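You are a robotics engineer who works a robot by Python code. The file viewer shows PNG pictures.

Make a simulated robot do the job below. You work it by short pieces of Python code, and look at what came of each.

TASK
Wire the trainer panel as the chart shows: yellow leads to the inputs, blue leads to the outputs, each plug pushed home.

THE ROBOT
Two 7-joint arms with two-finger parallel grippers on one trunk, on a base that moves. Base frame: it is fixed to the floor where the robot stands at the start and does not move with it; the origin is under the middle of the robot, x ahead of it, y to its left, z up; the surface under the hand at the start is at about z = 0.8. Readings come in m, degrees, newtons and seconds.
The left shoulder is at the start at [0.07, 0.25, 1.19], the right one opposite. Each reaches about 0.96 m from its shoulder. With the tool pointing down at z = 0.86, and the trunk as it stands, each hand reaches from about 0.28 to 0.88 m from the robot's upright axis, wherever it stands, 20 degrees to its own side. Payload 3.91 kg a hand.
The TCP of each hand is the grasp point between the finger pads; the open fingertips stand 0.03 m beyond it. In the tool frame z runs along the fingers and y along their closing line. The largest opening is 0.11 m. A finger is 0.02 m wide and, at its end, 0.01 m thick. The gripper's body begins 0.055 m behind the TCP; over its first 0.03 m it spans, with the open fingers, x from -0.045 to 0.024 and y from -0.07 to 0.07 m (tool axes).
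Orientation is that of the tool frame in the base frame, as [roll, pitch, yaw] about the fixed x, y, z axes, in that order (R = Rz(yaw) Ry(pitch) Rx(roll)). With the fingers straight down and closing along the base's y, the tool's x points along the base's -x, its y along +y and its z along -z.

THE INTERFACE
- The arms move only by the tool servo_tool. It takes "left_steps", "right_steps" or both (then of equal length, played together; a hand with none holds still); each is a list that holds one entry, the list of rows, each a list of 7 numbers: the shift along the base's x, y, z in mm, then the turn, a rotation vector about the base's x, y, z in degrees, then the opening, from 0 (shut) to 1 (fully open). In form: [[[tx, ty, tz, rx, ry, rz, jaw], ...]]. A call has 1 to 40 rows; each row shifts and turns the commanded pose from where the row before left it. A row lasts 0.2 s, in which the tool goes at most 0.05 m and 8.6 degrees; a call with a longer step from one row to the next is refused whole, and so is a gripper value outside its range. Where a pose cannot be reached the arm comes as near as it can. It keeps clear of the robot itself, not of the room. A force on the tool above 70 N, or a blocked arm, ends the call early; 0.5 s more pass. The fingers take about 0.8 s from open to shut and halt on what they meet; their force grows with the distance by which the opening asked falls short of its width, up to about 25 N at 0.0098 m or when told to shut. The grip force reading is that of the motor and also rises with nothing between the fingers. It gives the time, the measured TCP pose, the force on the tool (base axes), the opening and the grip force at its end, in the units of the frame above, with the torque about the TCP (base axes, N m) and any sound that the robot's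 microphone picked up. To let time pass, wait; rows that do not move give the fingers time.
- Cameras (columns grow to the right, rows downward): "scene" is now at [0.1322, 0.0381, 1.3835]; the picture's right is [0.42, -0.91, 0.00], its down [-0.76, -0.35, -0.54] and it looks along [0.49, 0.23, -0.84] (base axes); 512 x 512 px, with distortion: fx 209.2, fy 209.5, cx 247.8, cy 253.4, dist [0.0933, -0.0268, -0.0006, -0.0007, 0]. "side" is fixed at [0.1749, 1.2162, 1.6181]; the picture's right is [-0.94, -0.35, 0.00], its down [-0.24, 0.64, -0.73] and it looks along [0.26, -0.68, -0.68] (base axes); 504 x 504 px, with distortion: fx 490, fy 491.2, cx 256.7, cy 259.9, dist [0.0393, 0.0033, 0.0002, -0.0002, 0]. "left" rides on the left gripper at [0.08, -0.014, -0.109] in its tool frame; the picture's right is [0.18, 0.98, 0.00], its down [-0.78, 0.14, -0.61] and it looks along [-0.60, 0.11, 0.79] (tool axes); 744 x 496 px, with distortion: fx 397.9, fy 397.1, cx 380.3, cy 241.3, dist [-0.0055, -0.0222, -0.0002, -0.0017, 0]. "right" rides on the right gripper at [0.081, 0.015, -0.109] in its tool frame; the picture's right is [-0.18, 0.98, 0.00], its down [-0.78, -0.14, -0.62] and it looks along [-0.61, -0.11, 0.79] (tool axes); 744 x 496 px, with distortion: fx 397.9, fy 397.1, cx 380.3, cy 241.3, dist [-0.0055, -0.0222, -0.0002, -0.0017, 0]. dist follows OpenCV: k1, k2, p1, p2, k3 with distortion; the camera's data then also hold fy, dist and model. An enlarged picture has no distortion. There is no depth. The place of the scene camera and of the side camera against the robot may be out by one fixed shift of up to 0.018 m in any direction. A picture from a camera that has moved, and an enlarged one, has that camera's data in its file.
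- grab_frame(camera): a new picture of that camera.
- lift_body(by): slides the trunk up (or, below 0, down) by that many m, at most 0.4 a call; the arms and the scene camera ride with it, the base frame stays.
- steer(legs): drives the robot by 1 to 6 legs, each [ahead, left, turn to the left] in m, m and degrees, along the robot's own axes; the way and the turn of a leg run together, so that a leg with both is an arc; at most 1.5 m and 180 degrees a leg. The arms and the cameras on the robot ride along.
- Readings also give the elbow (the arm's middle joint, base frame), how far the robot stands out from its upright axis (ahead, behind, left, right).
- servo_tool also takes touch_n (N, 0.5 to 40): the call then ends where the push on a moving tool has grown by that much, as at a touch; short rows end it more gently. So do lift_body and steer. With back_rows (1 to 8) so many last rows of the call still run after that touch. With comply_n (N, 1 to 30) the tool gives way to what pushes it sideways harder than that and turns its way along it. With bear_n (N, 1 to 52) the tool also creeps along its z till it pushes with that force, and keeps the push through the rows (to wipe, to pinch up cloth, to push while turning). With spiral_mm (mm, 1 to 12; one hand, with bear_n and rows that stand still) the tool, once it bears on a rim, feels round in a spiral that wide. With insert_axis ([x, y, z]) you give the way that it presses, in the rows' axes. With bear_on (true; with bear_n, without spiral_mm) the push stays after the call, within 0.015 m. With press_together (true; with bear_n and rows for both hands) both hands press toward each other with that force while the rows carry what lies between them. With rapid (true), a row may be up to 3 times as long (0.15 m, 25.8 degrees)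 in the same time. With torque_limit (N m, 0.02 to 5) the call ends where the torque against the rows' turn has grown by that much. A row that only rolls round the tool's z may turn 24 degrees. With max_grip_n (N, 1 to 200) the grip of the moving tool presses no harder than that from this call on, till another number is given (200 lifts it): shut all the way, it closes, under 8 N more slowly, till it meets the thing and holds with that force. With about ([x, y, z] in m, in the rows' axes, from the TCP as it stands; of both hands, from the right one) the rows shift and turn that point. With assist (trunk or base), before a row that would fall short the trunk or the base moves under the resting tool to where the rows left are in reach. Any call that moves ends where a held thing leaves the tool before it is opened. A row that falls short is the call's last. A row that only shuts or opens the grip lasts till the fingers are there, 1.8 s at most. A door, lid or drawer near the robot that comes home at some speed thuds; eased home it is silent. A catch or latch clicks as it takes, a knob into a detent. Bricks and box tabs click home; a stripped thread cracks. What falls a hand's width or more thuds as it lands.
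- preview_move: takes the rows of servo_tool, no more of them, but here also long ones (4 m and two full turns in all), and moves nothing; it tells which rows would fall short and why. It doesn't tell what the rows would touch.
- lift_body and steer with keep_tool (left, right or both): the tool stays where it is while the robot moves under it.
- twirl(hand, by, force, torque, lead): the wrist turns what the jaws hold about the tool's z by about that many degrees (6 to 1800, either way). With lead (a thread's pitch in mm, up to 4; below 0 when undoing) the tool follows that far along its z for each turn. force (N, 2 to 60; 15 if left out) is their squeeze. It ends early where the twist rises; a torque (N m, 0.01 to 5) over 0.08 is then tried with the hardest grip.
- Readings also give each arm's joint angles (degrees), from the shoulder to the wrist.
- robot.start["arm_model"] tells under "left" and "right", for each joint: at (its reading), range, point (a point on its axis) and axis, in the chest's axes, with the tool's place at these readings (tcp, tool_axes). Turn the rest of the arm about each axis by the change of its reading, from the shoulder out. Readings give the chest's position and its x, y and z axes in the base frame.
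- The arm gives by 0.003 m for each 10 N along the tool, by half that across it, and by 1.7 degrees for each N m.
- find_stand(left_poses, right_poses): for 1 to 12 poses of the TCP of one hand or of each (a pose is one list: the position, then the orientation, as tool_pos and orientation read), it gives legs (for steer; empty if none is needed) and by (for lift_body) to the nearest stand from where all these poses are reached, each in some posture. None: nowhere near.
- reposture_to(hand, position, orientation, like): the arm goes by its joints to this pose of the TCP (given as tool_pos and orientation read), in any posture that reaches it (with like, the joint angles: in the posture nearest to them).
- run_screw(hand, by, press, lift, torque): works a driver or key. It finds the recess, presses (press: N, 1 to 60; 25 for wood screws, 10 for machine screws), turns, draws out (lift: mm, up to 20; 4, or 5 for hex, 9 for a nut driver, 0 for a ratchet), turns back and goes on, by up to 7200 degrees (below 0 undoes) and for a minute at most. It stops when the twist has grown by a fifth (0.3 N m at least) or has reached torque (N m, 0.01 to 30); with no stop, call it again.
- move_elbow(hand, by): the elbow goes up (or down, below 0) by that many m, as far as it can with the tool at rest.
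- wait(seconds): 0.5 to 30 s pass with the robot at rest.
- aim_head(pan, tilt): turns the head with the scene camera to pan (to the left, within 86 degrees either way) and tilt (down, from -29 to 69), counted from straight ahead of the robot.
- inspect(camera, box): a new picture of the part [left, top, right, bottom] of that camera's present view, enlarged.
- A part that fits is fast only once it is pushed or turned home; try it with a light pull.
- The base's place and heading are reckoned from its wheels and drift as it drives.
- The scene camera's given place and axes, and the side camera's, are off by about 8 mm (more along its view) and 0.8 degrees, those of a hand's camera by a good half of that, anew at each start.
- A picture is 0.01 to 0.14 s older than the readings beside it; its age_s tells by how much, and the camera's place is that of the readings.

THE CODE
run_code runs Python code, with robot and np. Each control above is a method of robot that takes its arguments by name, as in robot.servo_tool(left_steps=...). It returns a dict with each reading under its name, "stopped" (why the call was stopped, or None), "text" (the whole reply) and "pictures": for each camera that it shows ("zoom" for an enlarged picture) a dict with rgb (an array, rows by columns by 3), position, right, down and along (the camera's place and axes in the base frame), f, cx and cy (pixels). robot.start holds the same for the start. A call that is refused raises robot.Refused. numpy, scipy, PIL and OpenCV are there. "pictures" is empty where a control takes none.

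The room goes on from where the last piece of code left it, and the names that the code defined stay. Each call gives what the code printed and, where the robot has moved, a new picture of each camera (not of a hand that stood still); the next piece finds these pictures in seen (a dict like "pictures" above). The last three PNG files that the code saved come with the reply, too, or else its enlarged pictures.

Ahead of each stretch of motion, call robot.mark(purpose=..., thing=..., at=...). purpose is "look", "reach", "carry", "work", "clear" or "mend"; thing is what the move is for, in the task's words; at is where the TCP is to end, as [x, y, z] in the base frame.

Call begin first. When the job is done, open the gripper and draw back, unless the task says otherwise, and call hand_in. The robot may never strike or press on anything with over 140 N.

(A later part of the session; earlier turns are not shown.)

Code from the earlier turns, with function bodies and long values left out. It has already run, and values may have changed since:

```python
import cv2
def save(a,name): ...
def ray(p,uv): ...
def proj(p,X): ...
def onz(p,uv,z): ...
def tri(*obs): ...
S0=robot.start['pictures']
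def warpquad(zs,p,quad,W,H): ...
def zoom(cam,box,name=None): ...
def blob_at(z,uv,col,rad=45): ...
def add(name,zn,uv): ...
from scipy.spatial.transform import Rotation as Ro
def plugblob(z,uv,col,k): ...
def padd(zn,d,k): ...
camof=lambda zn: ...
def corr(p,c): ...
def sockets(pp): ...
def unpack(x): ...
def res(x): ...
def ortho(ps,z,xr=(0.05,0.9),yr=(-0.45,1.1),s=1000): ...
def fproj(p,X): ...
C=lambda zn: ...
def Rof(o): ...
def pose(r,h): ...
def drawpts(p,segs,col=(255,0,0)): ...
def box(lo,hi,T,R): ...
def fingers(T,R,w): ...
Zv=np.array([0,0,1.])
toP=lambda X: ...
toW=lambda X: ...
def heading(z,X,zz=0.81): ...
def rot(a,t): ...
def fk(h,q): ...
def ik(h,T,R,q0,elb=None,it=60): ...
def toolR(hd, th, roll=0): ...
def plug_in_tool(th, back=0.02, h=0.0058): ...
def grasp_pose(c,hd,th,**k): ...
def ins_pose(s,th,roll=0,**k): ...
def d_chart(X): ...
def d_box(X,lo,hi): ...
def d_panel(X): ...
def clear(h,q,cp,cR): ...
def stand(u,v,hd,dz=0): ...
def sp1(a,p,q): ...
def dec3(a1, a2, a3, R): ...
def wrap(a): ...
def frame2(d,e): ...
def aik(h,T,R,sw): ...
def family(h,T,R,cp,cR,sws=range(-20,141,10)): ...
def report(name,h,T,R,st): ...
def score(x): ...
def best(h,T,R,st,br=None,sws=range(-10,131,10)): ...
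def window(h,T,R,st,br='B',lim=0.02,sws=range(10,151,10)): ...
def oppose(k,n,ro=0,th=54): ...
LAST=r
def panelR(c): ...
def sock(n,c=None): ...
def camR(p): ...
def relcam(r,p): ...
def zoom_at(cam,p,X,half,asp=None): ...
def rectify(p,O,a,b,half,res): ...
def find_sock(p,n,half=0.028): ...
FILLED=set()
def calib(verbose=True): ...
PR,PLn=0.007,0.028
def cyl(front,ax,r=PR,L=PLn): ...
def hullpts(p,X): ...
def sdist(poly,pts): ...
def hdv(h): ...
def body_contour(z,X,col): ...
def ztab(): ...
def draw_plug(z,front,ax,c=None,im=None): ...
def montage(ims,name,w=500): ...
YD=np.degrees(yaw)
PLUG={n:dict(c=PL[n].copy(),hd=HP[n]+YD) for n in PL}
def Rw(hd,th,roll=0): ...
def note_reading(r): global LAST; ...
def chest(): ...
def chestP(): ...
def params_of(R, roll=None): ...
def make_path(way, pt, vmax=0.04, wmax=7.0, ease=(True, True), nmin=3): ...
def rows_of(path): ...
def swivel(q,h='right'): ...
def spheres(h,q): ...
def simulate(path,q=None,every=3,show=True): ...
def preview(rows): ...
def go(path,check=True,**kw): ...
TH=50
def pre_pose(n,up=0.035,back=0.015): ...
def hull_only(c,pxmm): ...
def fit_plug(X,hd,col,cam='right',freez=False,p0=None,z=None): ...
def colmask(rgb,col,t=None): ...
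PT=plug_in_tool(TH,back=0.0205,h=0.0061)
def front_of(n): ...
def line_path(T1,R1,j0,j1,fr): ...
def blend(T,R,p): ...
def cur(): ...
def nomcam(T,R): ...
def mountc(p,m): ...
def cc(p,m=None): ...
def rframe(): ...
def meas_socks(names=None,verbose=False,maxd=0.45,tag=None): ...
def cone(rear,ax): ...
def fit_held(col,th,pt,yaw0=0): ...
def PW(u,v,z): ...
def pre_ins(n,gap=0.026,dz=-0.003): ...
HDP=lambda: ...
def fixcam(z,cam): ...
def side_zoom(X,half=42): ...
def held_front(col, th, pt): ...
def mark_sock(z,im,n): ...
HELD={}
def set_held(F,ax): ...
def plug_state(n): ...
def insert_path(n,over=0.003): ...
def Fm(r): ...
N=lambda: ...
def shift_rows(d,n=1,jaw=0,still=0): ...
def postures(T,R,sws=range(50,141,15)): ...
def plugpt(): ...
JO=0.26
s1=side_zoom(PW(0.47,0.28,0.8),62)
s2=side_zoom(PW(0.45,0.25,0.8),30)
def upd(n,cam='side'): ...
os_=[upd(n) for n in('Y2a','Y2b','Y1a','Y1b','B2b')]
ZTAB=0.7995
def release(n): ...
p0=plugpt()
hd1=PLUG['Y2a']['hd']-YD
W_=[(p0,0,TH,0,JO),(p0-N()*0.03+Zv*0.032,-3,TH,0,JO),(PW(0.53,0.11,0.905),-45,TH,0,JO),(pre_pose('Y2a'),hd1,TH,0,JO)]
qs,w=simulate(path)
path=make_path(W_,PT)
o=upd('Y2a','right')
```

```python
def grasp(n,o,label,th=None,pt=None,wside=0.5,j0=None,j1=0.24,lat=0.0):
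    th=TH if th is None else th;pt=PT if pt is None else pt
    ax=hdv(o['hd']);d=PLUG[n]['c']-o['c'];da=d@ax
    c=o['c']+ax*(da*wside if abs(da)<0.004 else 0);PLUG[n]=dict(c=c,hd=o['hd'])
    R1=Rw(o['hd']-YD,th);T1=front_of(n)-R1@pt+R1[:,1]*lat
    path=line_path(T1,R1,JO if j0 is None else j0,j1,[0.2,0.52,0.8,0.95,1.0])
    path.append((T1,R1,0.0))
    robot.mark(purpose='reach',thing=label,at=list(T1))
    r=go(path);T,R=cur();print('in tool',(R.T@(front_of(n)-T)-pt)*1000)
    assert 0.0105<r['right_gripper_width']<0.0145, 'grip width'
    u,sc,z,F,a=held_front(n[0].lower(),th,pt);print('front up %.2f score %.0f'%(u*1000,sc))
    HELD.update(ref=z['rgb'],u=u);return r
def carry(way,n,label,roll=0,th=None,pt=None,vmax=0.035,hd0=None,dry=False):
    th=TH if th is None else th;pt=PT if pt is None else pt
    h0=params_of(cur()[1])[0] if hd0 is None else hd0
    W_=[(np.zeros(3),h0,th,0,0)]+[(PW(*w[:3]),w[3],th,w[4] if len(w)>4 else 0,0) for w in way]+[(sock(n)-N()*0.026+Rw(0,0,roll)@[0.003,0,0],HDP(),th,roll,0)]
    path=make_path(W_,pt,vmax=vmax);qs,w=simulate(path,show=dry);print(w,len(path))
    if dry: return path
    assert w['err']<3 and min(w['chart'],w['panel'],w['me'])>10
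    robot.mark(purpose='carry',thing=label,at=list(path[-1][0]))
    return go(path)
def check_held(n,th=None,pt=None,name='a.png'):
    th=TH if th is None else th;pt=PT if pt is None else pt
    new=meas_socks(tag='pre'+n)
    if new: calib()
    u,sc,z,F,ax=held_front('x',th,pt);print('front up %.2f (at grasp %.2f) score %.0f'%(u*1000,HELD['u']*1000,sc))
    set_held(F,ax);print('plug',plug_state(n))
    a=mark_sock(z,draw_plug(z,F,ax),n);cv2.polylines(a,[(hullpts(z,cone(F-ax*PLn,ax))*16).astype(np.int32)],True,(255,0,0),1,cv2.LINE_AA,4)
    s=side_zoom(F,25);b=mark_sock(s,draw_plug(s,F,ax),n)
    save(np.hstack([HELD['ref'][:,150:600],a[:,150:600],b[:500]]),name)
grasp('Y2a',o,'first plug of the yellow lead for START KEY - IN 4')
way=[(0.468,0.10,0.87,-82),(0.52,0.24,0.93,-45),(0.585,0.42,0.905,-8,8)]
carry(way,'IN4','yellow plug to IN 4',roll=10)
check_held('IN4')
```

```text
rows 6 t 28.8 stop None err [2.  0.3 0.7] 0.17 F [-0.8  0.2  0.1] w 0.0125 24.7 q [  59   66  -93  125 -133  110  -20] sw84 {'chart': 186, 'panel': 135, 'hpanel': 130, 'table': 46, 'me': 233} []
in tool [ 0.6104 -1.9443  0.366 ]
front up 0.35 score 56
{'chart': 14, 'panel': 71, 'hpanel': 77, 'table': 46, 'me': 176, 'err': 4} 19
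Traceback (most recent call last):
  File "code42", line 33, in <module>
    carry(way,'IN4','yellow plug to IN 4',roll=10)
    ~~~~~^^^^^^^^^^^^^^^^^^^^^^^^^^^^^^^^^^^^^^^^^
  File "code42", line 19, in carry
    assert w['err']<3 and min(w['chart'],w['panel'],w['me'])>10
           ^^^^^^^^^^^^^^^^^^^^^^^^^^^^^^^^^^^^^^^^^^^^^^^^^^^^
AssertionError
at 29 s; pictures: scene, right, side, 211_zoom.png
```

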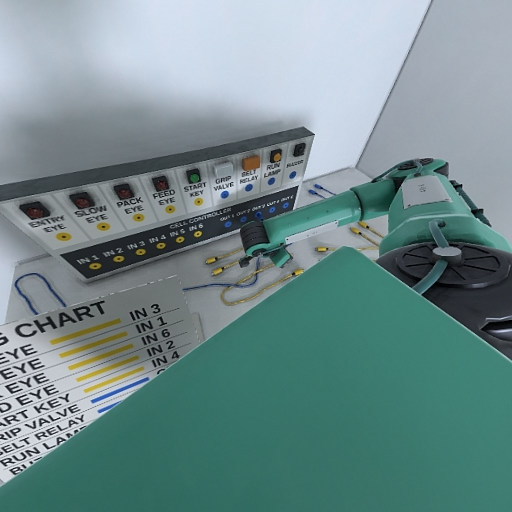

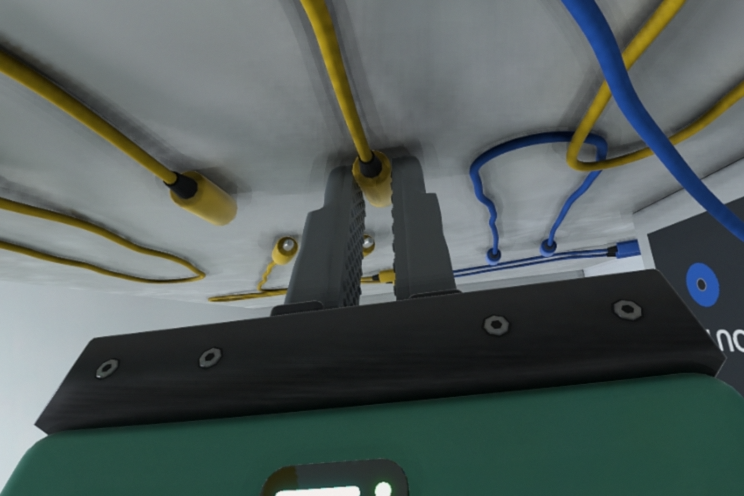

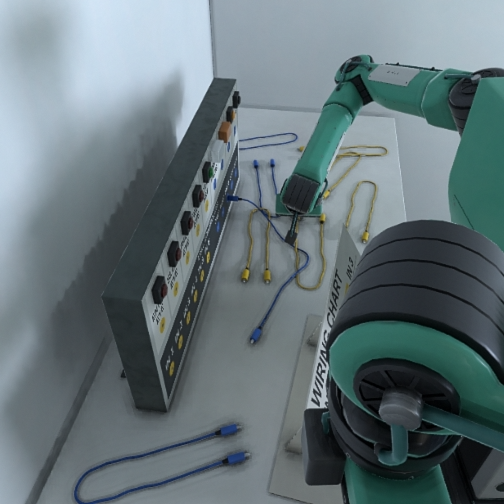

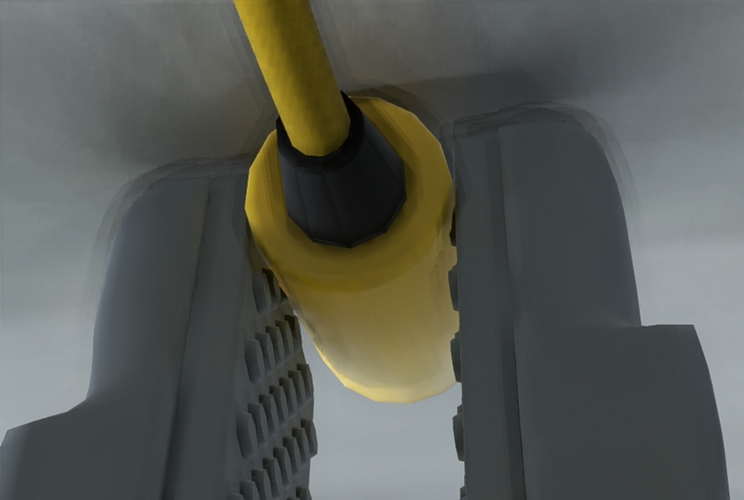

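```python
way=[(0.485,0.09,0.86,-74),(0.555,0.17,0.915,-32,6),(0.60,0.37,0.905,-4,15)]
path=carry(way,'IN4','yellow plug to IN 4',roll=15,dry=True)
qs,w=simulate(path,show=False)
if w['chart']>40 and w['err']<3:
    carry(way,'IN4','yellow plug to IN 4',roll=15)
    check_held('IN4')
```

```text
0 [0.464 0.12  0.83 ] [  59   65  -93  125 -133  111  -21] sw84 e0.000 {'chart': 185, 'panel': 133, 'hpanel': 128, 'table': 46, 'me': 232}
3 [0.478 0.122 0.888] [  65   69  -92  132 -136  111  -35] sw85 e0.000 {'chart': 170, 'panel': 137, 'hpanel': 127, 'table': 104, 'me': 232}
6 [0.505 0.144 0.924] [  69   72  -92  137 -143  103  -53] sw85 e0.000 {'chart': 166, 'panel': 154, 'hpanel': 112, 'table': 140, 'me': 218}
9 [0.528 0.19  0.938] [  71   73  -92  139 -149   90  -66] sw86 e0.000 {'chart': 162, 'panel': 163, 'hpanel': 105, 'table': 155, 'me': 208}
12 [0.549 0.285 0.934] [  71   64  -92  137 -152   79  -73] sw88 e0.000 {'chart': 124, 'panel': 155, 'hpanel': 100, 'table': 152, 'me': 202}
15 [0.572 0.386 0.923] [  71   50  -92  129 -152   77  -74] sw92 e0.000 {'chart': 69, 'panel': 129, 'hpanel': 78, 'table': 141, 'me': 207}
18 [0.588 0.461 0.883] [  69   38  -94  119 -155   76  -74] sw94 e0.000 {'chart': 56, 'panel': 95, 'hpanel': 79, 'table': 101, 'me': 182}
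19 [0.59  0.468 0.879] [  69   37  -94  118 -155   76  -74] sw95 e0.000 {'chart': 58, 'panel': 92, 'hpanel': 77, 'table': 97, 'me': 180}
{'chart': 53, 'panel': 92, 'hpanel': 76, 'table': 46, 'me': 180, 'err': 0} 20
{'chart': 53, 'panel': 92, 'hpanel': 76, 'table': 46, 'me': 180, 'err': 0} 20
rows 19 t 33.8 stop None err [-0.2 -0.6  0.6] 0.46 F [-0.1 -0.2 -0.1] w 0.0125 24.9 q [  70   38  -95  119 -155   76  -73] sw94 {'chart': 54, 'panel': 92, 'hpanel': 80, 'table': 101, 'me': 181} []
sockets [('IN2', [-0.6, 0.3]), ('IN3', [-0.3, 0.3])]
mount [2.1 1.9 3.4] [-0.27 -0.37  0.03] O(P) [0.6479 0.3281 0.8596] sd [0.5 0.5 0.5] yaw 11.83 tilt [ 0.07 -0.  ] s 0.9994 rms 0.41
last view err [-0.18  0.06 -0.05] [0.   0.01 0.01]
front up 0.35 (at grasp 0.35) score 72
plug (array([-26.5869,   0.1974,  -2.2875]), array([ 1.    , -0.003 , -0.0073]))
at 34 s; pictures: scene, right, side, a.png
```

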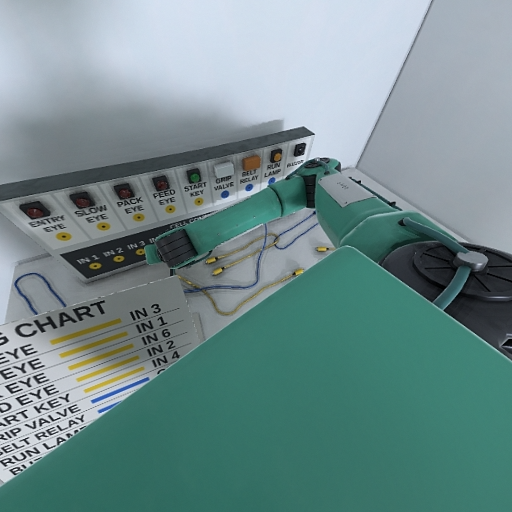

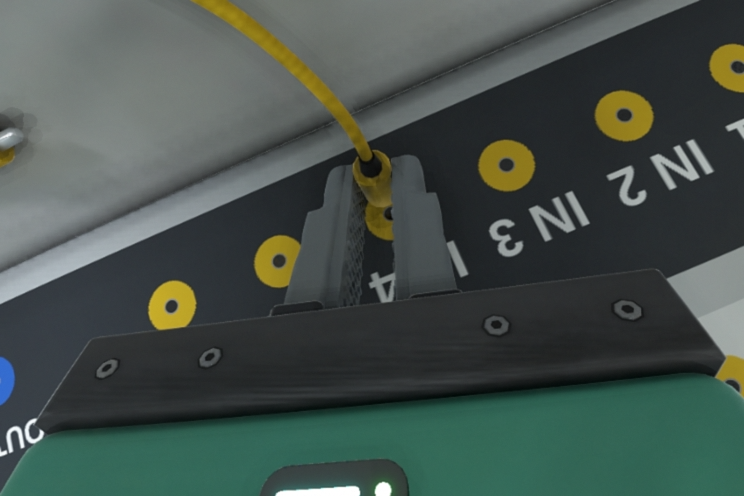

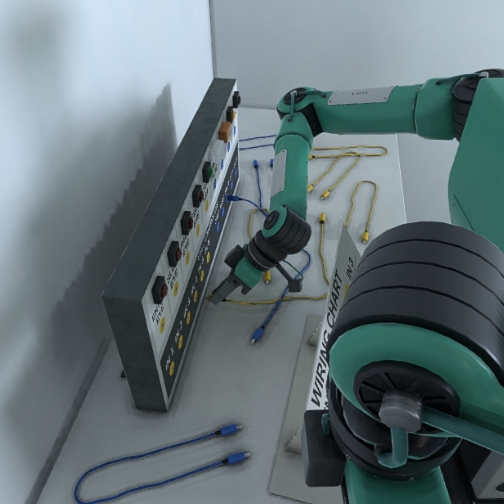

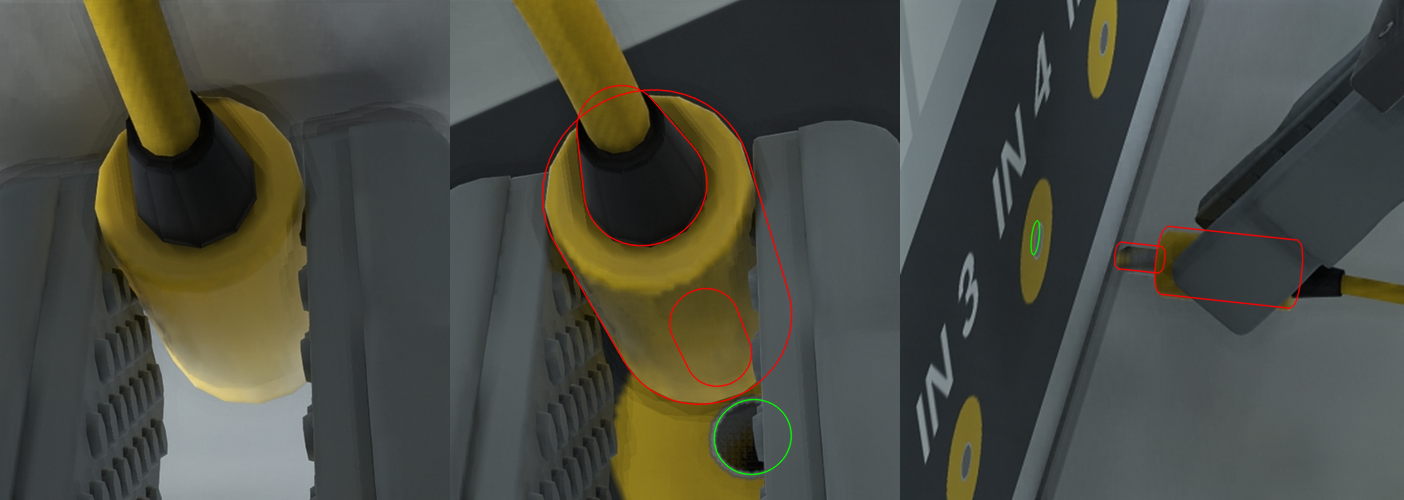

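```python
heard=lambda r:[l for l in r['text'].split('\n') if 'heard' in l]
def push(n,col,over=0.003):
    path=insert_path(n,over)
    robot.mark(purpose='work',thing='push the %s plug home in %s'%(col,n),at=list(path[-1][0]))
    r=go(path,touch_n=14);e,a=plug_state(n);f=Fm(r);print('pushed',e.round(1),f.round(1))
    ok=any('snap' in h for h in heard(r)) and e[0]>-2.5
    if not ok: print('NOT SEATED?',r['text'][:200]);return False
    d=(min(abs(f[0]),14)/2.6+1.5)/1000
    robot.mark(purpose='work',thing='light pull on the %s plug in %s'%(col,n),at=list(cur()[0]))
    r=note_reading(robot.servo_tool(right_steps=[shift_rows(-N()*d,2,0,3)]));f=Fm(r);print('pull %.1f mm'%(d*1000),f.round(1),plug_state(n)[0].round(1),heard(r))
    if f[0]<1.5 and not heard(r):
        r=note_reading(robot.servo_tool(right_steps=[shift_rows(-N()*(3.5-f[0])/4000,1,0,3)]));f=Fm(r);print('pull more',f.round(1),plug_state(n)[0].round(1),heard(r))
    return f[0]>1.2 and not heard(r)
ok=push('IN4','yellow');print(ok)
save(np.hstack([side_zoom(sock('IN4'),25)['rgb'],side_zoom(PW(0.5,0.35,0.8),75)['rgb']]),'a.png')
```

```text
rows 11 t 36.5 stop None err [-4.7 -0.3 -0.2] 0.61 F [-8.6 -0.1 -0.1] w 0.0125 24.8 q [  71   38  -94  115 -153   72  -75] sw93 {'chart': 79, 'panel': 87, 'hpanel': 54, 'table': 102, 'me': 182} ['heard: snap']
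pushed [-1.8  1.  -0.4] [-8.6 -0.1 -0.1]
pull 4.8 mm [ 1.  -0.2 -0.9] [-1.8  0.9 -0.3] []
pull more [ 3.4 -1.  -0.3] [-1.8  1.1 -0.5] []
True
at 38 s; pictures: scene, right, side, a.png
```

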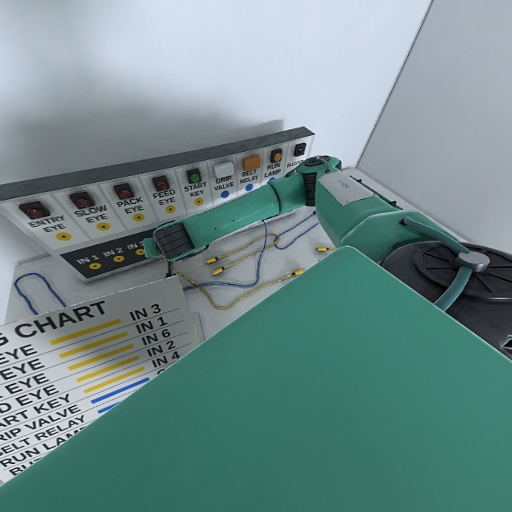

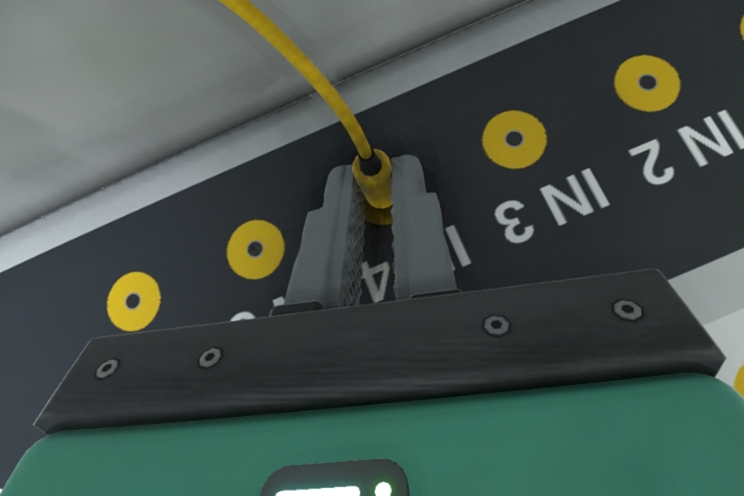

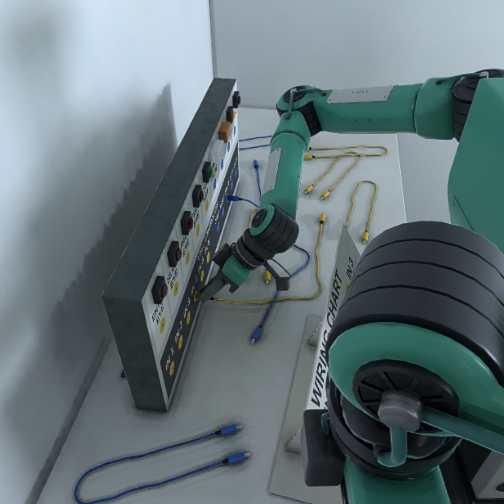

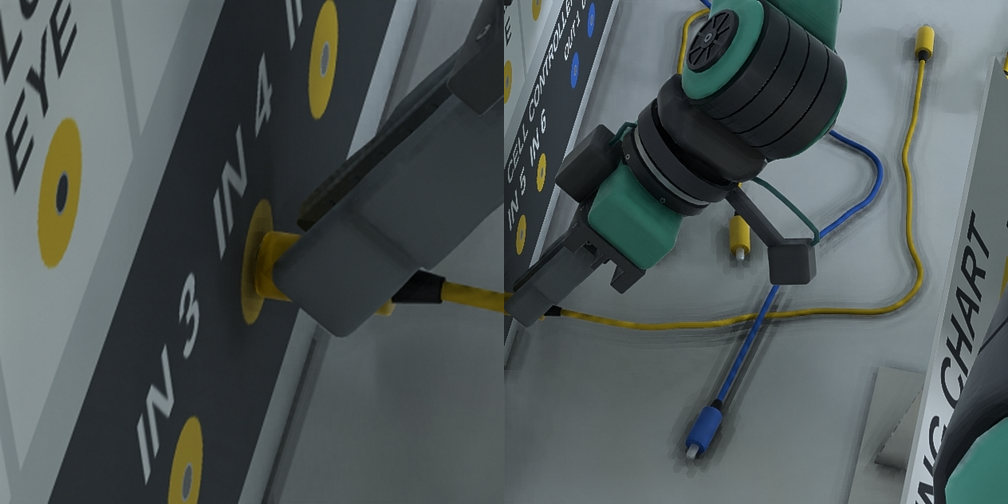

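```python
def spheres(h,q):
    t,R,P,A=fk(h,q);S,E,W=P[1],P[3],P[5]
    L=[(S+(E-S)*s,0.065,0) for s in np.linspace(0.25,1,6)]+[(E+(W-E)*s,0.06-0.012*s,1) for s in np.linspace(0.15,1,7)]
    L+=[(t+R@[0,0,-0.145],0.042,2),(t+R@[0,0,-0.12],0.038,2),(t+R@[0.088,0.015,-0.118],0.024,2),(t+R@[-0.027,0,-0.092],0.02,2)]
    L+=[(t+R@[0,y,z],0.026,2) for y in(-0.034,0,0.034) for z in(-0.075,-0.095)]
    if WITHTIP: L+=[(t+R@[0,0,z],0.026,2) for z in(0.01,-0.025)]
    return np.array([l[0] for l in L]),np.array([l[1] for l in L]),np.array([l[2] for l in L])
WITHTIP=False
def jsim(qa,qb,n=25):
    global WITHTIP;WITHTIP=True
    st=chestP();w={};Ts=[]
    for s in np.linspace(0,1,n):
        q=qa+(qb-qa)*s;c=clear('right',q,*st);Ts.append(st[0]+st[1]@fk('right',q)[0])
        for k in c: w[k]=min(w.get(k,9),c[k])
    WITHTIP=False;Ts=np.array(Ts);d=Ts[-1]-Ts[0];L=np.linalg.norm(d)+1e-9
    dev=np.linalg.norm(Ts-Ts[0]-np.clip((Ts-Ts[0])@d/L**2,0,1)[:,None]*d,axis=1).max()
    return w,np.linalg.norm(np.diff(Ts,axis=0),axis=1).sum(),dev,min(Ts[0,2],Ts[-1,2])-Ts[:,2].min(),Ts
def q_for(F,hd,th,roll,sw,sel):
    cp,cR=chest();R=Rw(hd,th,roll);T=F-R@PT
    l=[q for q in aik('right',cR.T@(T-cp),cR.T@R,sw) if sel(q)];return (l[0] if l else None),T,R
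rng=np.random.default_rng(0);res_=[]
Fs=plugpt();Fe=pre_pose('Y1a')
for i in range(500):
    a=np.array([rng.uniform(.5,.6),rng.uniform(.25,.42),rng.uniform(.92,1.08),rng.uniform(10,60),rng.uniform(20,50)])
    b=np.array([rng.uniform(.48,.57),rng.uniform(.25,.36),rng.uniform(.9,1.05),rng.uniform(50,90),rng.uniform(25,50)])
    qa,Ta,Ra=q_for(PW(*a[:3]),a[3],a[4],0,88,lambda q:q[5]>0 and q[4]<0 and q[6]<0 and q[0]>0)
    qb,Tb,Rb=q_for(PW(*b[:3]),b[3],b[4],0,80,lambda q:q[5]<0 and q[4]>0 and q[0]>0)
    if qa is None or qb is None: continue
    w,L,dev,sink,_=jsim(qa,qb,16);m=min(w.values())
    if m>0.04 and sink<0.04: res_.append((L+np.linalg.norm(PW(*a[:3])-Fs)+np.linalg.norm(PW(*b[:3])-Fe),a,b,qa,qb,m,dev,sink))
res_.sort(key=lambda x:x[0])
for x in res_[:6]: print(round(x[0],3),x[1].round(2),x[2].round(2),x[3].round(0),x[4].round(0),np.round(x[5:],3))
```

```text
0.491 [ 0.53  0.34  0.92 52.24 26.67] [ 0.51  0.35  0.93 77.06 26.38] [  12.   77.  -42.  136. -155.   19. -142.] [ 55.  81. -83. 126. 131. -19. -69.] [0.05  0.04  0.005]
0.5 [ 0.54  0.33  0.94 58.59 44.71] [ 0.5   0.32  0.92 53.81 28.66] [  58.   79.  -74.  133. -111.   38. -171.] [  4.  84. -39. 138.  20. -15.  44.] [0.078 0.082 0.   ]
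0.556 [ 0.53  0.35  0.98 46.81 37.77] [ 0.5   0.32  0.9  54.47 29.03] [  65.   78.  -82.  142. -140.   41. -135.] [  0.  83. -36. 136.  22. -14.  39.] [0.071 0.091 0.   ]
0.557 [ 0.53  0.37  0.96 52.07 27.15] [ 0.49  0.34  0.93 56.98 39.27] [  41.   78.  -66.  139. -156.   26. -133.] [  77.   84. -103.  141.   45.  -27.   30.] [0.084 0.082 0.   ]
0.565 [ 0.57  0.36  0.93 39.1  42.08] [ 0.55  0.31  0.92 53.35 33.08] [  69.   69.  -90.  136. -148.   49. -123.] [ 57.  82. -85. 132.  42. -18.  29.] [0.06  0.108 0.   ]
0.627 [ 0.57  0.36  0.94 46.14 44.98] [ 0.54  0.33  0.96 57.23 44.39] [  73.   70.  -90.  133. -133.   45. -139.] [ 103.   78. -119.  135.   66.  -32.   19.] [0.043 0.124 0.   ]
at 38 s; pictures: none, as the robot has not moved
```

```python
def eul(R): return [float(v) for v in Ro.from_matrix(R).as_euler('xyz',degrees=True)]
def repost(F,hd,th,roll,sel,sws=range(60,101,3),dry=False,minc=0.035):
    qa=np.array(LAST['right_joint angles']);c=[]
    for sw in sws:
        cp,cR=chest();R=Rw(hd,th,roll);T=F-R@PT
        for q in aik('right',cR.T@(T-cp),cR.T@R,sw):
            if sel(q): c.append((np.abs(q-qa)[:4].sum(),q))
    qb=min(c,key=lambda x:x[0])[1];w,L,dev,sink,_=jsim(qa,qb);print('repost',qb.round(0),{k:int(v*1000) for k,v in w.items()},round(L,3),round(dev,3),round(sink,3))
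    if dry: return
    assert min(w.values())>minc
    r=note_reading(robot.reposture_to(hand='right',position=[float(v) for v in T],orientation=eul(R),like=[float(v) for v in qb]))
    print('t',r['clock'],r['stopped'],r['right_joint angles'],((cur()[0]-T)*1000).round(1),heard(r))
release('IN4')
p0=plugpt()
W_=[(p0,0,TH,15,JO),(p0-N()*0.03+Rw(0,0,15)@[-0.03,0,0],5,48,13,JO),(PW(0.53,0.37,0.96),48,32,0,JO)]
path=make_path(W_,PT);qs,w=simulate(path);print(w);assert w['err']<3 and w['chart']>35
robot.mark(purpose='reach',thing='first plug of the yellow lead for FEED EYE - IN 2',at=list(pre_pose('Y1a')-Rw(90,TH)@PT))
r=go(path)
repost(PW(0.51,0.32,0.94),62,38,0,lambda q:q[5]<0 and q[4]>0 and q[0]>0,dry=True)
```

```text
open 0.0284 39.2 []
0 [0.613 0.467 0.881] [  70   37  -95  115 -154   73  -75] sw93 e0.000 {'chart': 78, 'panel': 88, 'hpanel': 54, 'table': 94, 'me': 180}
3 [0.561 0.442 0.928] [  74   44  -97  128 -155   74  -82] sw91 e0.000 {'chart': 34, 'panel': 104, 'hpanel': 89, 'table': 130, 'me': 195}
6 [0.518 0.391 0.965] [  78   59 -101  140 -161   60  -97] sw86 e0.000 {'chart': 74, 'panel': 174, 'hpanel': 116, 'table': 148, 'me': 169}
9 [0.505 0.346 0.973] [  81   74 -106  141 -163   36 -115] sw81 e0.000 {'chart': 118, 'panel': 182, 'hpanel': 115, 'table': 139, 'me': 195}
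10 [0.505 0.342 0.972] [  81   75 -106  141 -163   33 -116] sw81 e0.000 {'chart': 124, 'panel': 181, 'hpanel': 114, 'table': 138, 'me': 200}
{'chart': 34, 'panel': 88, 'hpanel': 54, 'table': 94, 'me': 169, 'err': 0}
Traceback (most recent call last):
  File "code46", line 16, in <module>
    path=make_path(W_,PT);qs,w=simulate(path);print(w);assert w['err']<3 and w['chart']>35
                                                              ^^^^^^^^^^^^^^^^^^^^^^^^^^^^
AssertionError
at 39 s; pictures: scene, right, side
```

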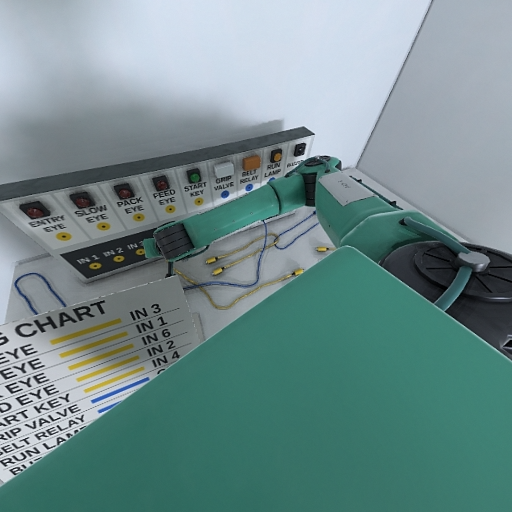

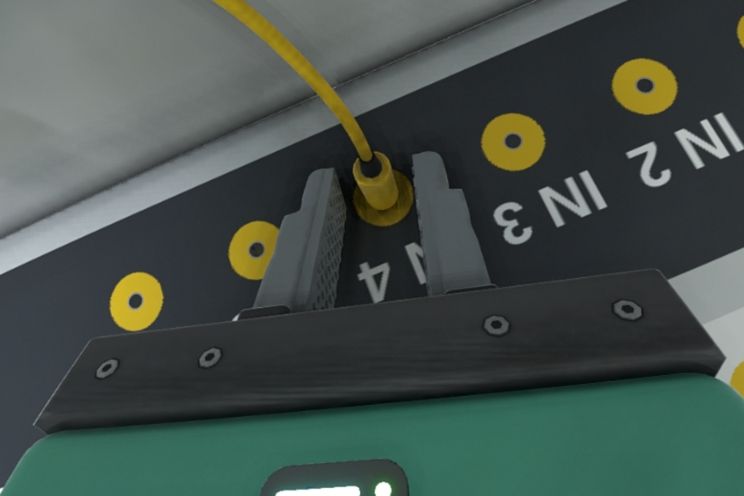

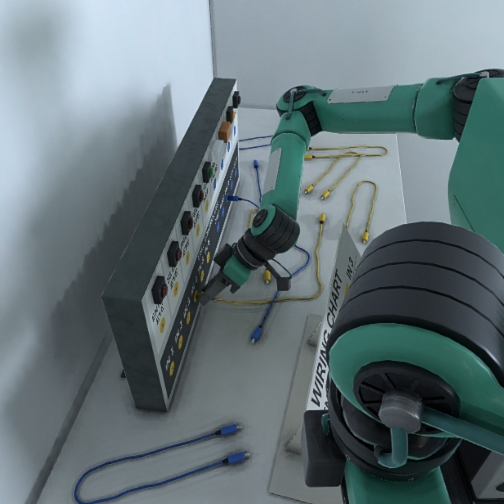

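```python
W_=[(p0,0,TH,15,JO),(p0-N()*0.013+Rw(0,0,15)@[-0.028,0,0],7,50,14,JO),(PW(0.595,0.43,0.93),28,42,8,JO),(PW(0.545,0.36,0.96),50,32,0,JO)]
path=make_path(W_,PT);qs,w=simulate(path);print(w);assert w['err']<3 and w['chart']>45
robot.mark(purpose='reach',thing='first plug of the yellow lead for FEED EYE - IN 2',at=list(pre_pose('Y1a')-Rw(90,TH)@PT))
r=go(path)
repost(PW(0.52,0.32,0.94),62,38,0,lambda q:q[5]<0 and q[4]>0 and q[0]>0,dry=True)
```

```text
0 [0.613 0.467 0.881] [  70   37  -95  115 -154   73  -75] sw93 e0.000 {'chart': 78, 'panel': 88, 'hpanel': 54, 'table': 94, 'me': 180}
3 [0.589 0.443 0.926] [  76   45  -96  124 -149   66  -88] sw90 e0.000 {'chart': 71, 'panel': 103, 'hpanel': 57, 'table': 135, 'me': 198}
6 [0.555 0.395 0.956] [  79   59 -100  133 -155   52 -104] sw86 e0.000 {'chart': 107, 'panel': 138, 'hpanel': 79, 'table': 142, 'me': 214}
9 [0.524 0.337 0.971] [  81   75 -105  138 -156   30 -122] sw81 e0.000 {'chart': 138, 'panel': 159, 'hpanel': 95, 'table': 139, 'me': 222}
10 [0.521 0.331 0.972] [  81   77 -105  138 -156   28 -124] sw80 e0.000 {'chart': 143, 'panel': 160, 'hpanel': 96, 'table': 138, 'me': 225}
{'chart': 71, 'panel': 88, 'hpanel': 54, 'table': 94, 'me': 180, 'err': 0}
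rows 10 t 42.2 stop None err [ 0.3 -0.2 -1.1] 0.28 F [-0.1 -1.   0. ] w 0.0284 0.1 q [  80   78 -104  138 -155   27 -126] sw81 {'chart': 145, 'panel': 162, 'hpanel': 98, 'table': 138, 'me': 225} []
repost [ 71.  85. -94. 134.  73. -24.  -0.] {'chart': 114, 'panel': 145, 'hpanel': 60, 'table': 125, 'me': 161} 0.249 0.066 0.0
at 42 s; pictures: scene, right, side
```

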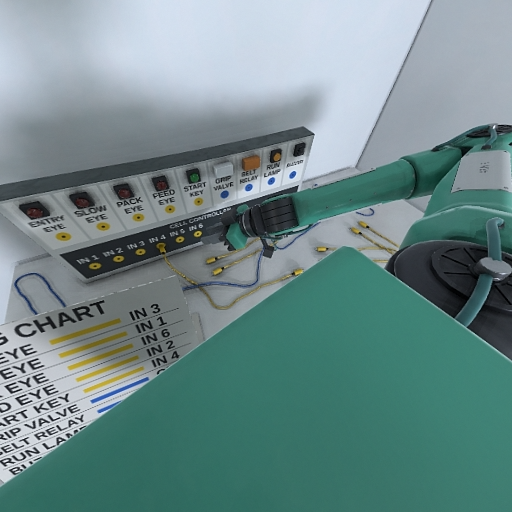

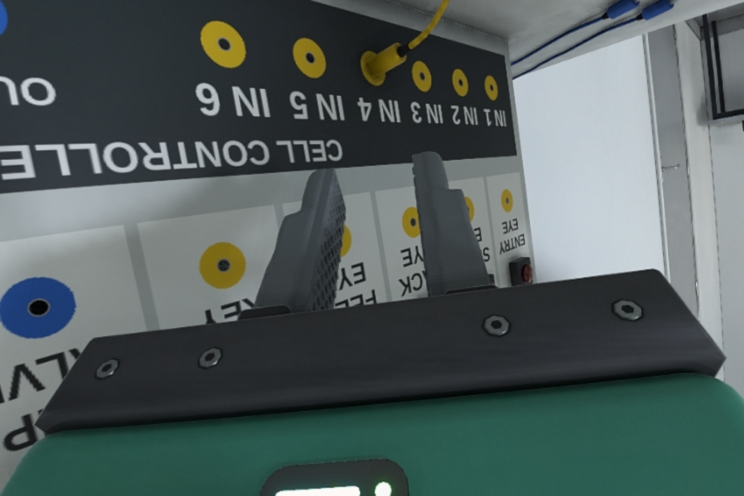

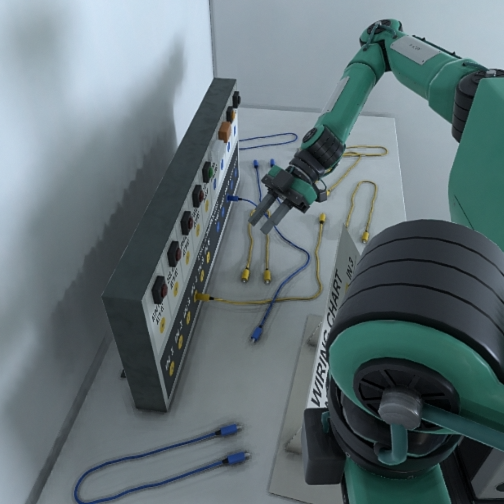

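```python
meas_socks(tag='free1');calib()
for n in('Y1a','Y1b','B2b','Y2b'):
    o=upd(n);PLUG[n]=dict(c=o['c']+toW([0.0005,-0.001,0]),hd=o['hd'])
repost(PW(0.52,0.32,0.94),62,38,0,lambda q:q[5]<0 and q[4]>0 and q[0]>0)
hd1=PLUG['Y1a']['hd']-YD
W_=[(p0,62,38,0,JO),(PW(0.542,0.335,0.875),80,47,0,JO),(pre_pose('Y1a',0.028,0.012)-N()*0.006,hd1,TH,0,JO)]
path=make_path(W_,PT);qs,w=simulate(path);print(w);assert w['err']<3 and w['panel']>20
r=go(path)
o=upd('Y1a','right');save(o['im'],'a.png')
```

```text
sockets [('IN2', [0.5, 0.7]), ('IN3', [0.5, 0.6]), ('IN5', [0.7, 0.5]), ('IN6', [0.7, 0.5]), ('START', [0.6, 0.6]), ('GRIP', [0.8, 0.6])]
mount [2.1 2.  3. ] [-0.26 -0.36  0.05] O(P) [0.6476 0.3281 0.86  ] sd [0.4 0.4 0.5] yaw 11.81 tilt [0.07 0.01] s 0.9993 rms 0.41
last view err [ 0.09 -0.34 -0.25] [-0.01  0.01 -0.  ]
Y1a side [0.5647 0.3446 0.8065] 89.2 med 0.18 moved [-1.  0.  0.] -0.1
Y1b side [0.5144 0.3404 0.8065] 99.2 med 0.16 moved [-1.1  0.   0. ] 0.0
B2b side [0.5142 0.5113 0.8065] 75.4 med 0.19 moved [-2.3 -3.6  0. ] 1.3
Y2b side [0.3981 0.1068 0.8065] -89.3 med 0.28 moved [-1.3  0.1  0. ] -0.3
repost [ 71.  85. -94. 134.  73. -24.  -0.] {'chart': 114, 'panel': 145, 'hpanel': 60, 'table': 125, 'me': 161} 0.249 0.066 0.0
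t 47.8 None [77.3, 85.4, -99.2, 134.8, 74.3, -23.6, -1.0] [-0.2  0.4 -0.4] []
0 [0.503 0.288 0.956] [ 77  85 -99 134  73 -24   0] sw80 e0.000 {'chart': 186, 'panel': 145, 'hpanel': 100, 'table': 137, 'me': 252}
3 [0.523 0.296 0.92 ] [  78   78 -101  126   94  -30  -26] sw80 e0.000 {'chart': 206, 'panel': 93, 'hpanel': 77, 'table': 117, 'me': 249}
6 [0.555 0.312 0.864] [  75   67 -101  112  106  -38  -49] sw79 e0.000 {'chart': 242, 'panel': 32, 'hpanel': 35, 'table': 75, 'me': 236}
7 [0.559 0.314 0.858] [  75   66 -101  111  107  -39  -51] sw79 e0.000 {'chart': 247, 'panel': 28, 'hpanel': 30, 'table': 69, 'me': 234}
{'chart': 186, 'panel': 28, 'hpanel': 30, 'table': 69, 'me': 234, 'err': 0}
rows 7 t 49.6 stop None err [ 0.4 -0.8  1.1] 0.32 F [-0.1  0.1  0.1] w 0.0284 0.0 q [ 74  67 -99 111 108 -39 -52] sw80 {'chart': 247, 'panel': 29, 'hpanel': 32, 'table': 71, 'me': 235} []
Y1a right [0.5651 0.3468 0.8065] 89.4 med 0.08 moved [-0.1  3.1  0. ] 0.1
at 50 s; pictures: scene, right, side, a.png
```

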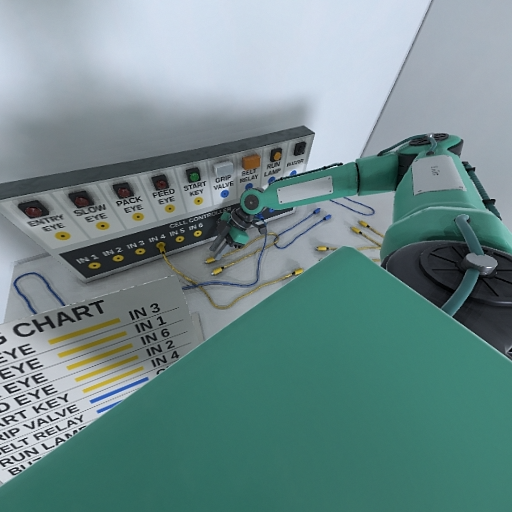

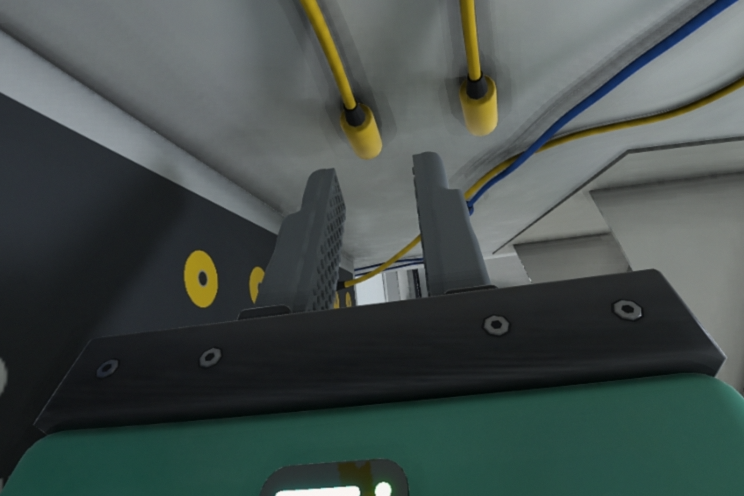

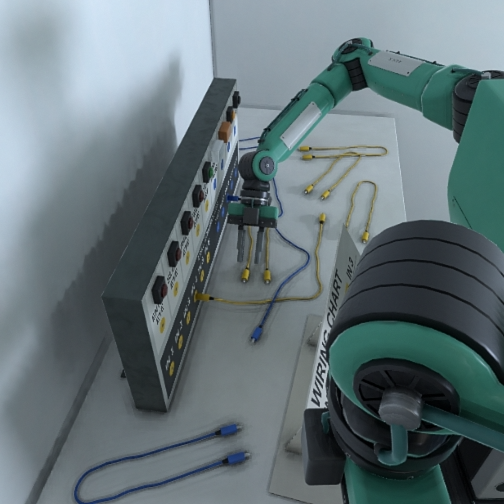

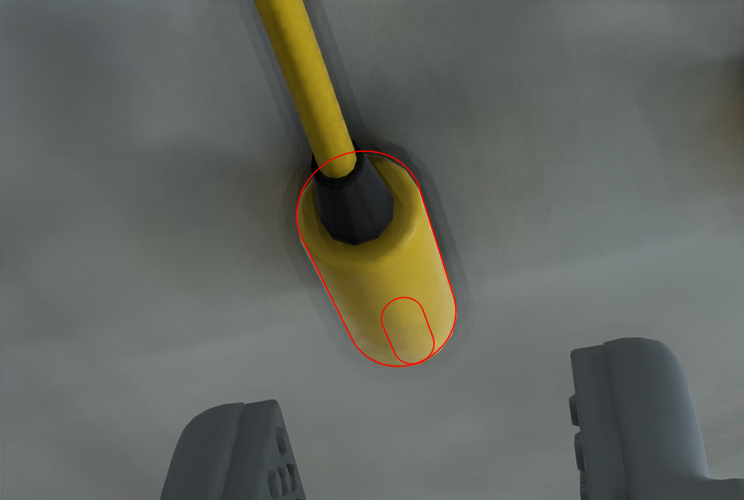

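```python
ZTAB=0.7999
for n in PLUG: PLUG[n]['c'][2]=ZTAB+PR
o=upd('Y1a','right')
grasp('Y1a',o,'first plug of the yellow lead for FEED EYE - IN 2')
way=[(0.567,0.385,0.855,76,2),(0.59,0.475,0.908,42,20),(0.613,0.565,0.89,9,37)]
path=carry(way,'IN2','yellow plug to IN 2',roll=40,dry=True)
qs,w=simulate(path,show=False)
if w['chart']>40 and w['err']<3 and w['panel']>15:
    carry(way,'IN2','yellow plug to IN 2',roll=40)
    check_held('IN2')
```

```text
Y1a right [0.565  0.3459 0.8069] 89.2 med 0.09 moved [-0.2  2.3  0. ] -0.0
rows 6 t 51.3 stop None err [0.8 0.9 0.2] 0.12 F [0.4 0.4 1. ] w 0.0128 24.8 q [  71   63 -100  108  105  -36  -52] sw79 {'chart': 254, 'panel': 39, 'hpanel': 25, 'table': 44, 'me': 229} []
in tool [ 0.6823  1.0136 -0.3243]
front up 0.80 score 50
0 [0.566 0.327 0.83 ] [  71   63 -100  108  105  -37  -51] sw79 e0.000 {'chart': 254, 'panel': 37, 'hpanel': 24, 'table': 42, 'me': 229}
3 [0.56  0.355 0.88 ] [  78   63 -103  117   88  -33  -17] sw80 e0.000 {'chart': 200, 'panel': 44, 'hpanel': 40, 'table': 92, 'me': 230}
6 [0.565 0.403 0.917] [  80   58 -100  120   72  -36   23] sw84 e0.000 {'chart': 152, 'panel': 56, 'hpanel': 46, 'table': 131, 'me': 222}
9 [0.572 0.454 0.93 ] [ 76  52 -94 120  56 -40  57] sw89 e0.000 {'chart': 126, 'panel': 65, 'hpanel': 48, 'table': 144, 'me': 210}
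12 [0.578 0.504 0.922] [ 66  44 -86 119  37 -48  88] sw97 e0.000 {'chart': 86, 'panel': 84, 'hpanel': 58, 'table': 129, 'me': 193}
15 [0.586 0.563 0.896] [ 56  32 -80 114  17 -60 110] sw108 e0.000 {'chart': 63, 'panel': 108, 'hpanel': 76, 'table': 95, 'me': 160}
17 [0.59  0.58  0.876] [ 53  28 -80 111  11 -62 115] sw111 e0.000 {'chart': 69, 'panel': 118, 'hpanel': 77, 'table': 73, 'me': 148}
{'chart': 63, 'panel': 37, 'hpanel': 24, 'table': 42, 'me': 148, 'err': 0} 18
{'chart': 63, 'panel': 37, 'hpanel': 24, 'table': 42, 'me': 148, 'err': 0} 18
rows 17 t 55.2 stop None err [-1.6 -0.2 -1.7] 0.36 F [-0.4  0.5 -0.3] w 0.0128 24.6 q [ 53  28 -80 112  11 -63 115] sw112 {'chart': 64, 'panel': 122, 'hpanel': 82, 'table': 74, 'me': 149} []
sockets [('IN1', [-0.3, 0.1])]
mount [2. 2. 3.] [-0.26 -0.37  0.05] O(P) [0.6476 0.328  0.86  ] sd [0.4 0.4 0.5] yaw 11.8 tilt [0.07 0.01] s 0.9992 rms 0.4
last view err [-0.08  0.09 -0.03] [0.   0.   0.01]
front up 0.60 (at grasp 0.80) score 39
plug (array([-27.6005,   1.7195,  -3.5144]), array([1.    , 0.0015, 0.0032]))
at 55 s; pictures: scene, right, side, a.png
```

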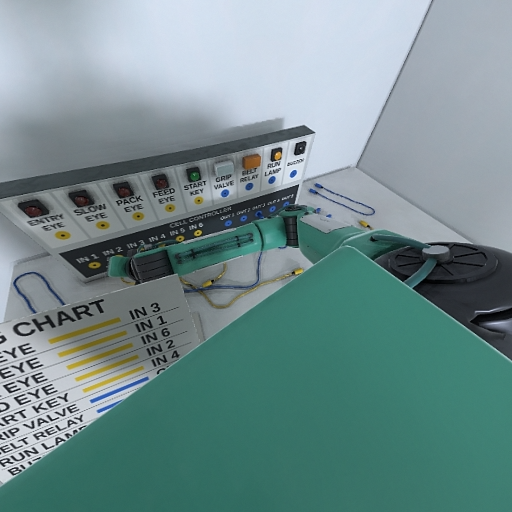

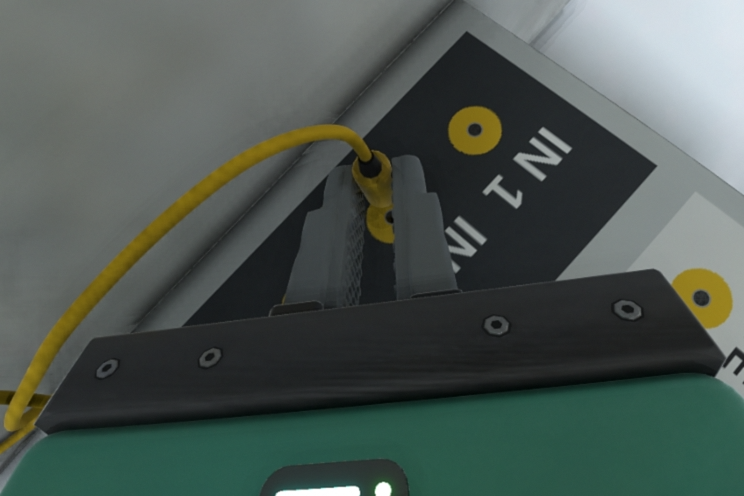

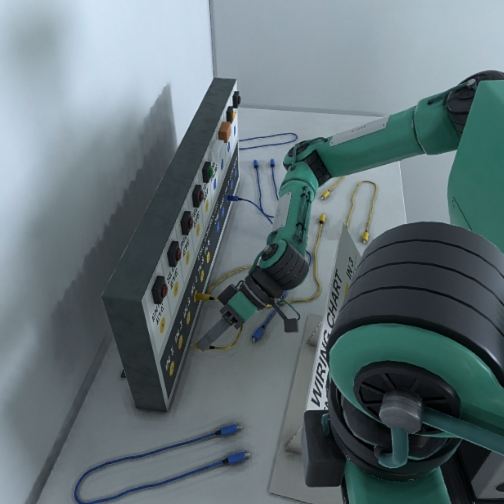

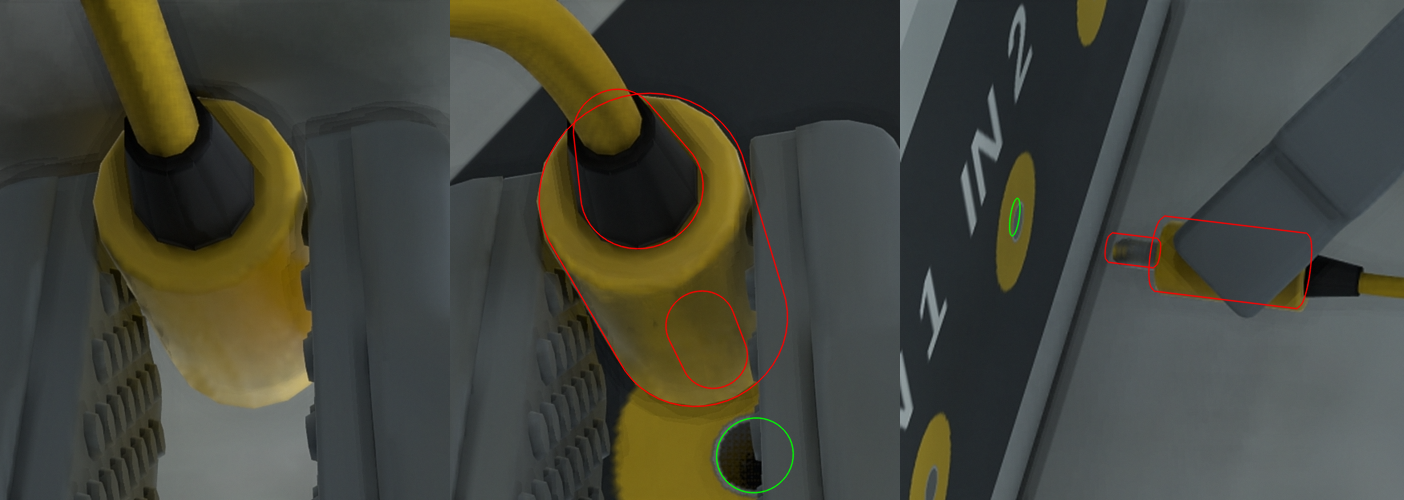

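```python
def push(n,col,over=0.003):
    path=insert_path(n,over)
    robot.mark(purpose='work',thing='push the %s plug home in %s'%(col,n),at=list(path[-1][0]))
    r=go(path,touch_n=14);e,a=plug_state(n);f=Fm(r);print('pushed',e.round(1),f.round(1))
    ok=any('snap' in h for h in heard(r)) and e[0]>-2.8
    if not ok: print('NOT SEATED?',r['text'][:200]);return False
    d=(min(abs(f[0]),14)/2.8+2.2)/1000
    robot.mark(purpose='work',thing='light pull on the %s plug in %s'%(col,n),at=list(cur()[0]))
    r=note_reading(robot.servo_tool(right_steps=[shift_rows(-N()*d,2,0,3)]));f=Fm(r);print('pull %.1f mm'%(d*1000),f.round(1),plug_state(n)[0].round(1),heard(r))
    if f[0]<1.5 and not heard(r):
        r=note_reading(robot.servo_tool(right_steps=[shift_rows(-N()*(3.5-f[0])/4000,1,0,3)]));f=Fm(r);print('pull more',f.round(1),plug_state(n)[0].round(1),heard(r))
    return f[0]>1.2 and not heard(r)
ok=push('IN2','yellow');print(ok)
if ok: release('IN2')
save(np.hstack([side_zoom(sock('IN2'),25)['rgb'],side_zoom(PW(0.5,0.4,0.8),75)['rgb'],zoom('scene',[150,220,310,340])['rgb'][:504]]),'a.png')
```

```text
rows 12 t 58.3 stop None err [-2.8 -1.2 -1. ] 0.67 F [-9.4 -4.4  0.4] w 0.0128 24.6 q [ 55  28 -79 108  15 -60 112] sw111 {'chart': 85, 'panel': 94, 'hpanel': 54, 'table': 77, 'me': 150} ['heard: snap']
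pushed [-0.2 -0.7 -1.4] [-9.4 -4.5  0.4]
pull 5.6 mm [ 2.  -1.6  0.1] [ 0.  -0.6 -1.4] []
True
open 0.0288 60.2 []
at 60 s; pictures: scene, right, side, a.png
```

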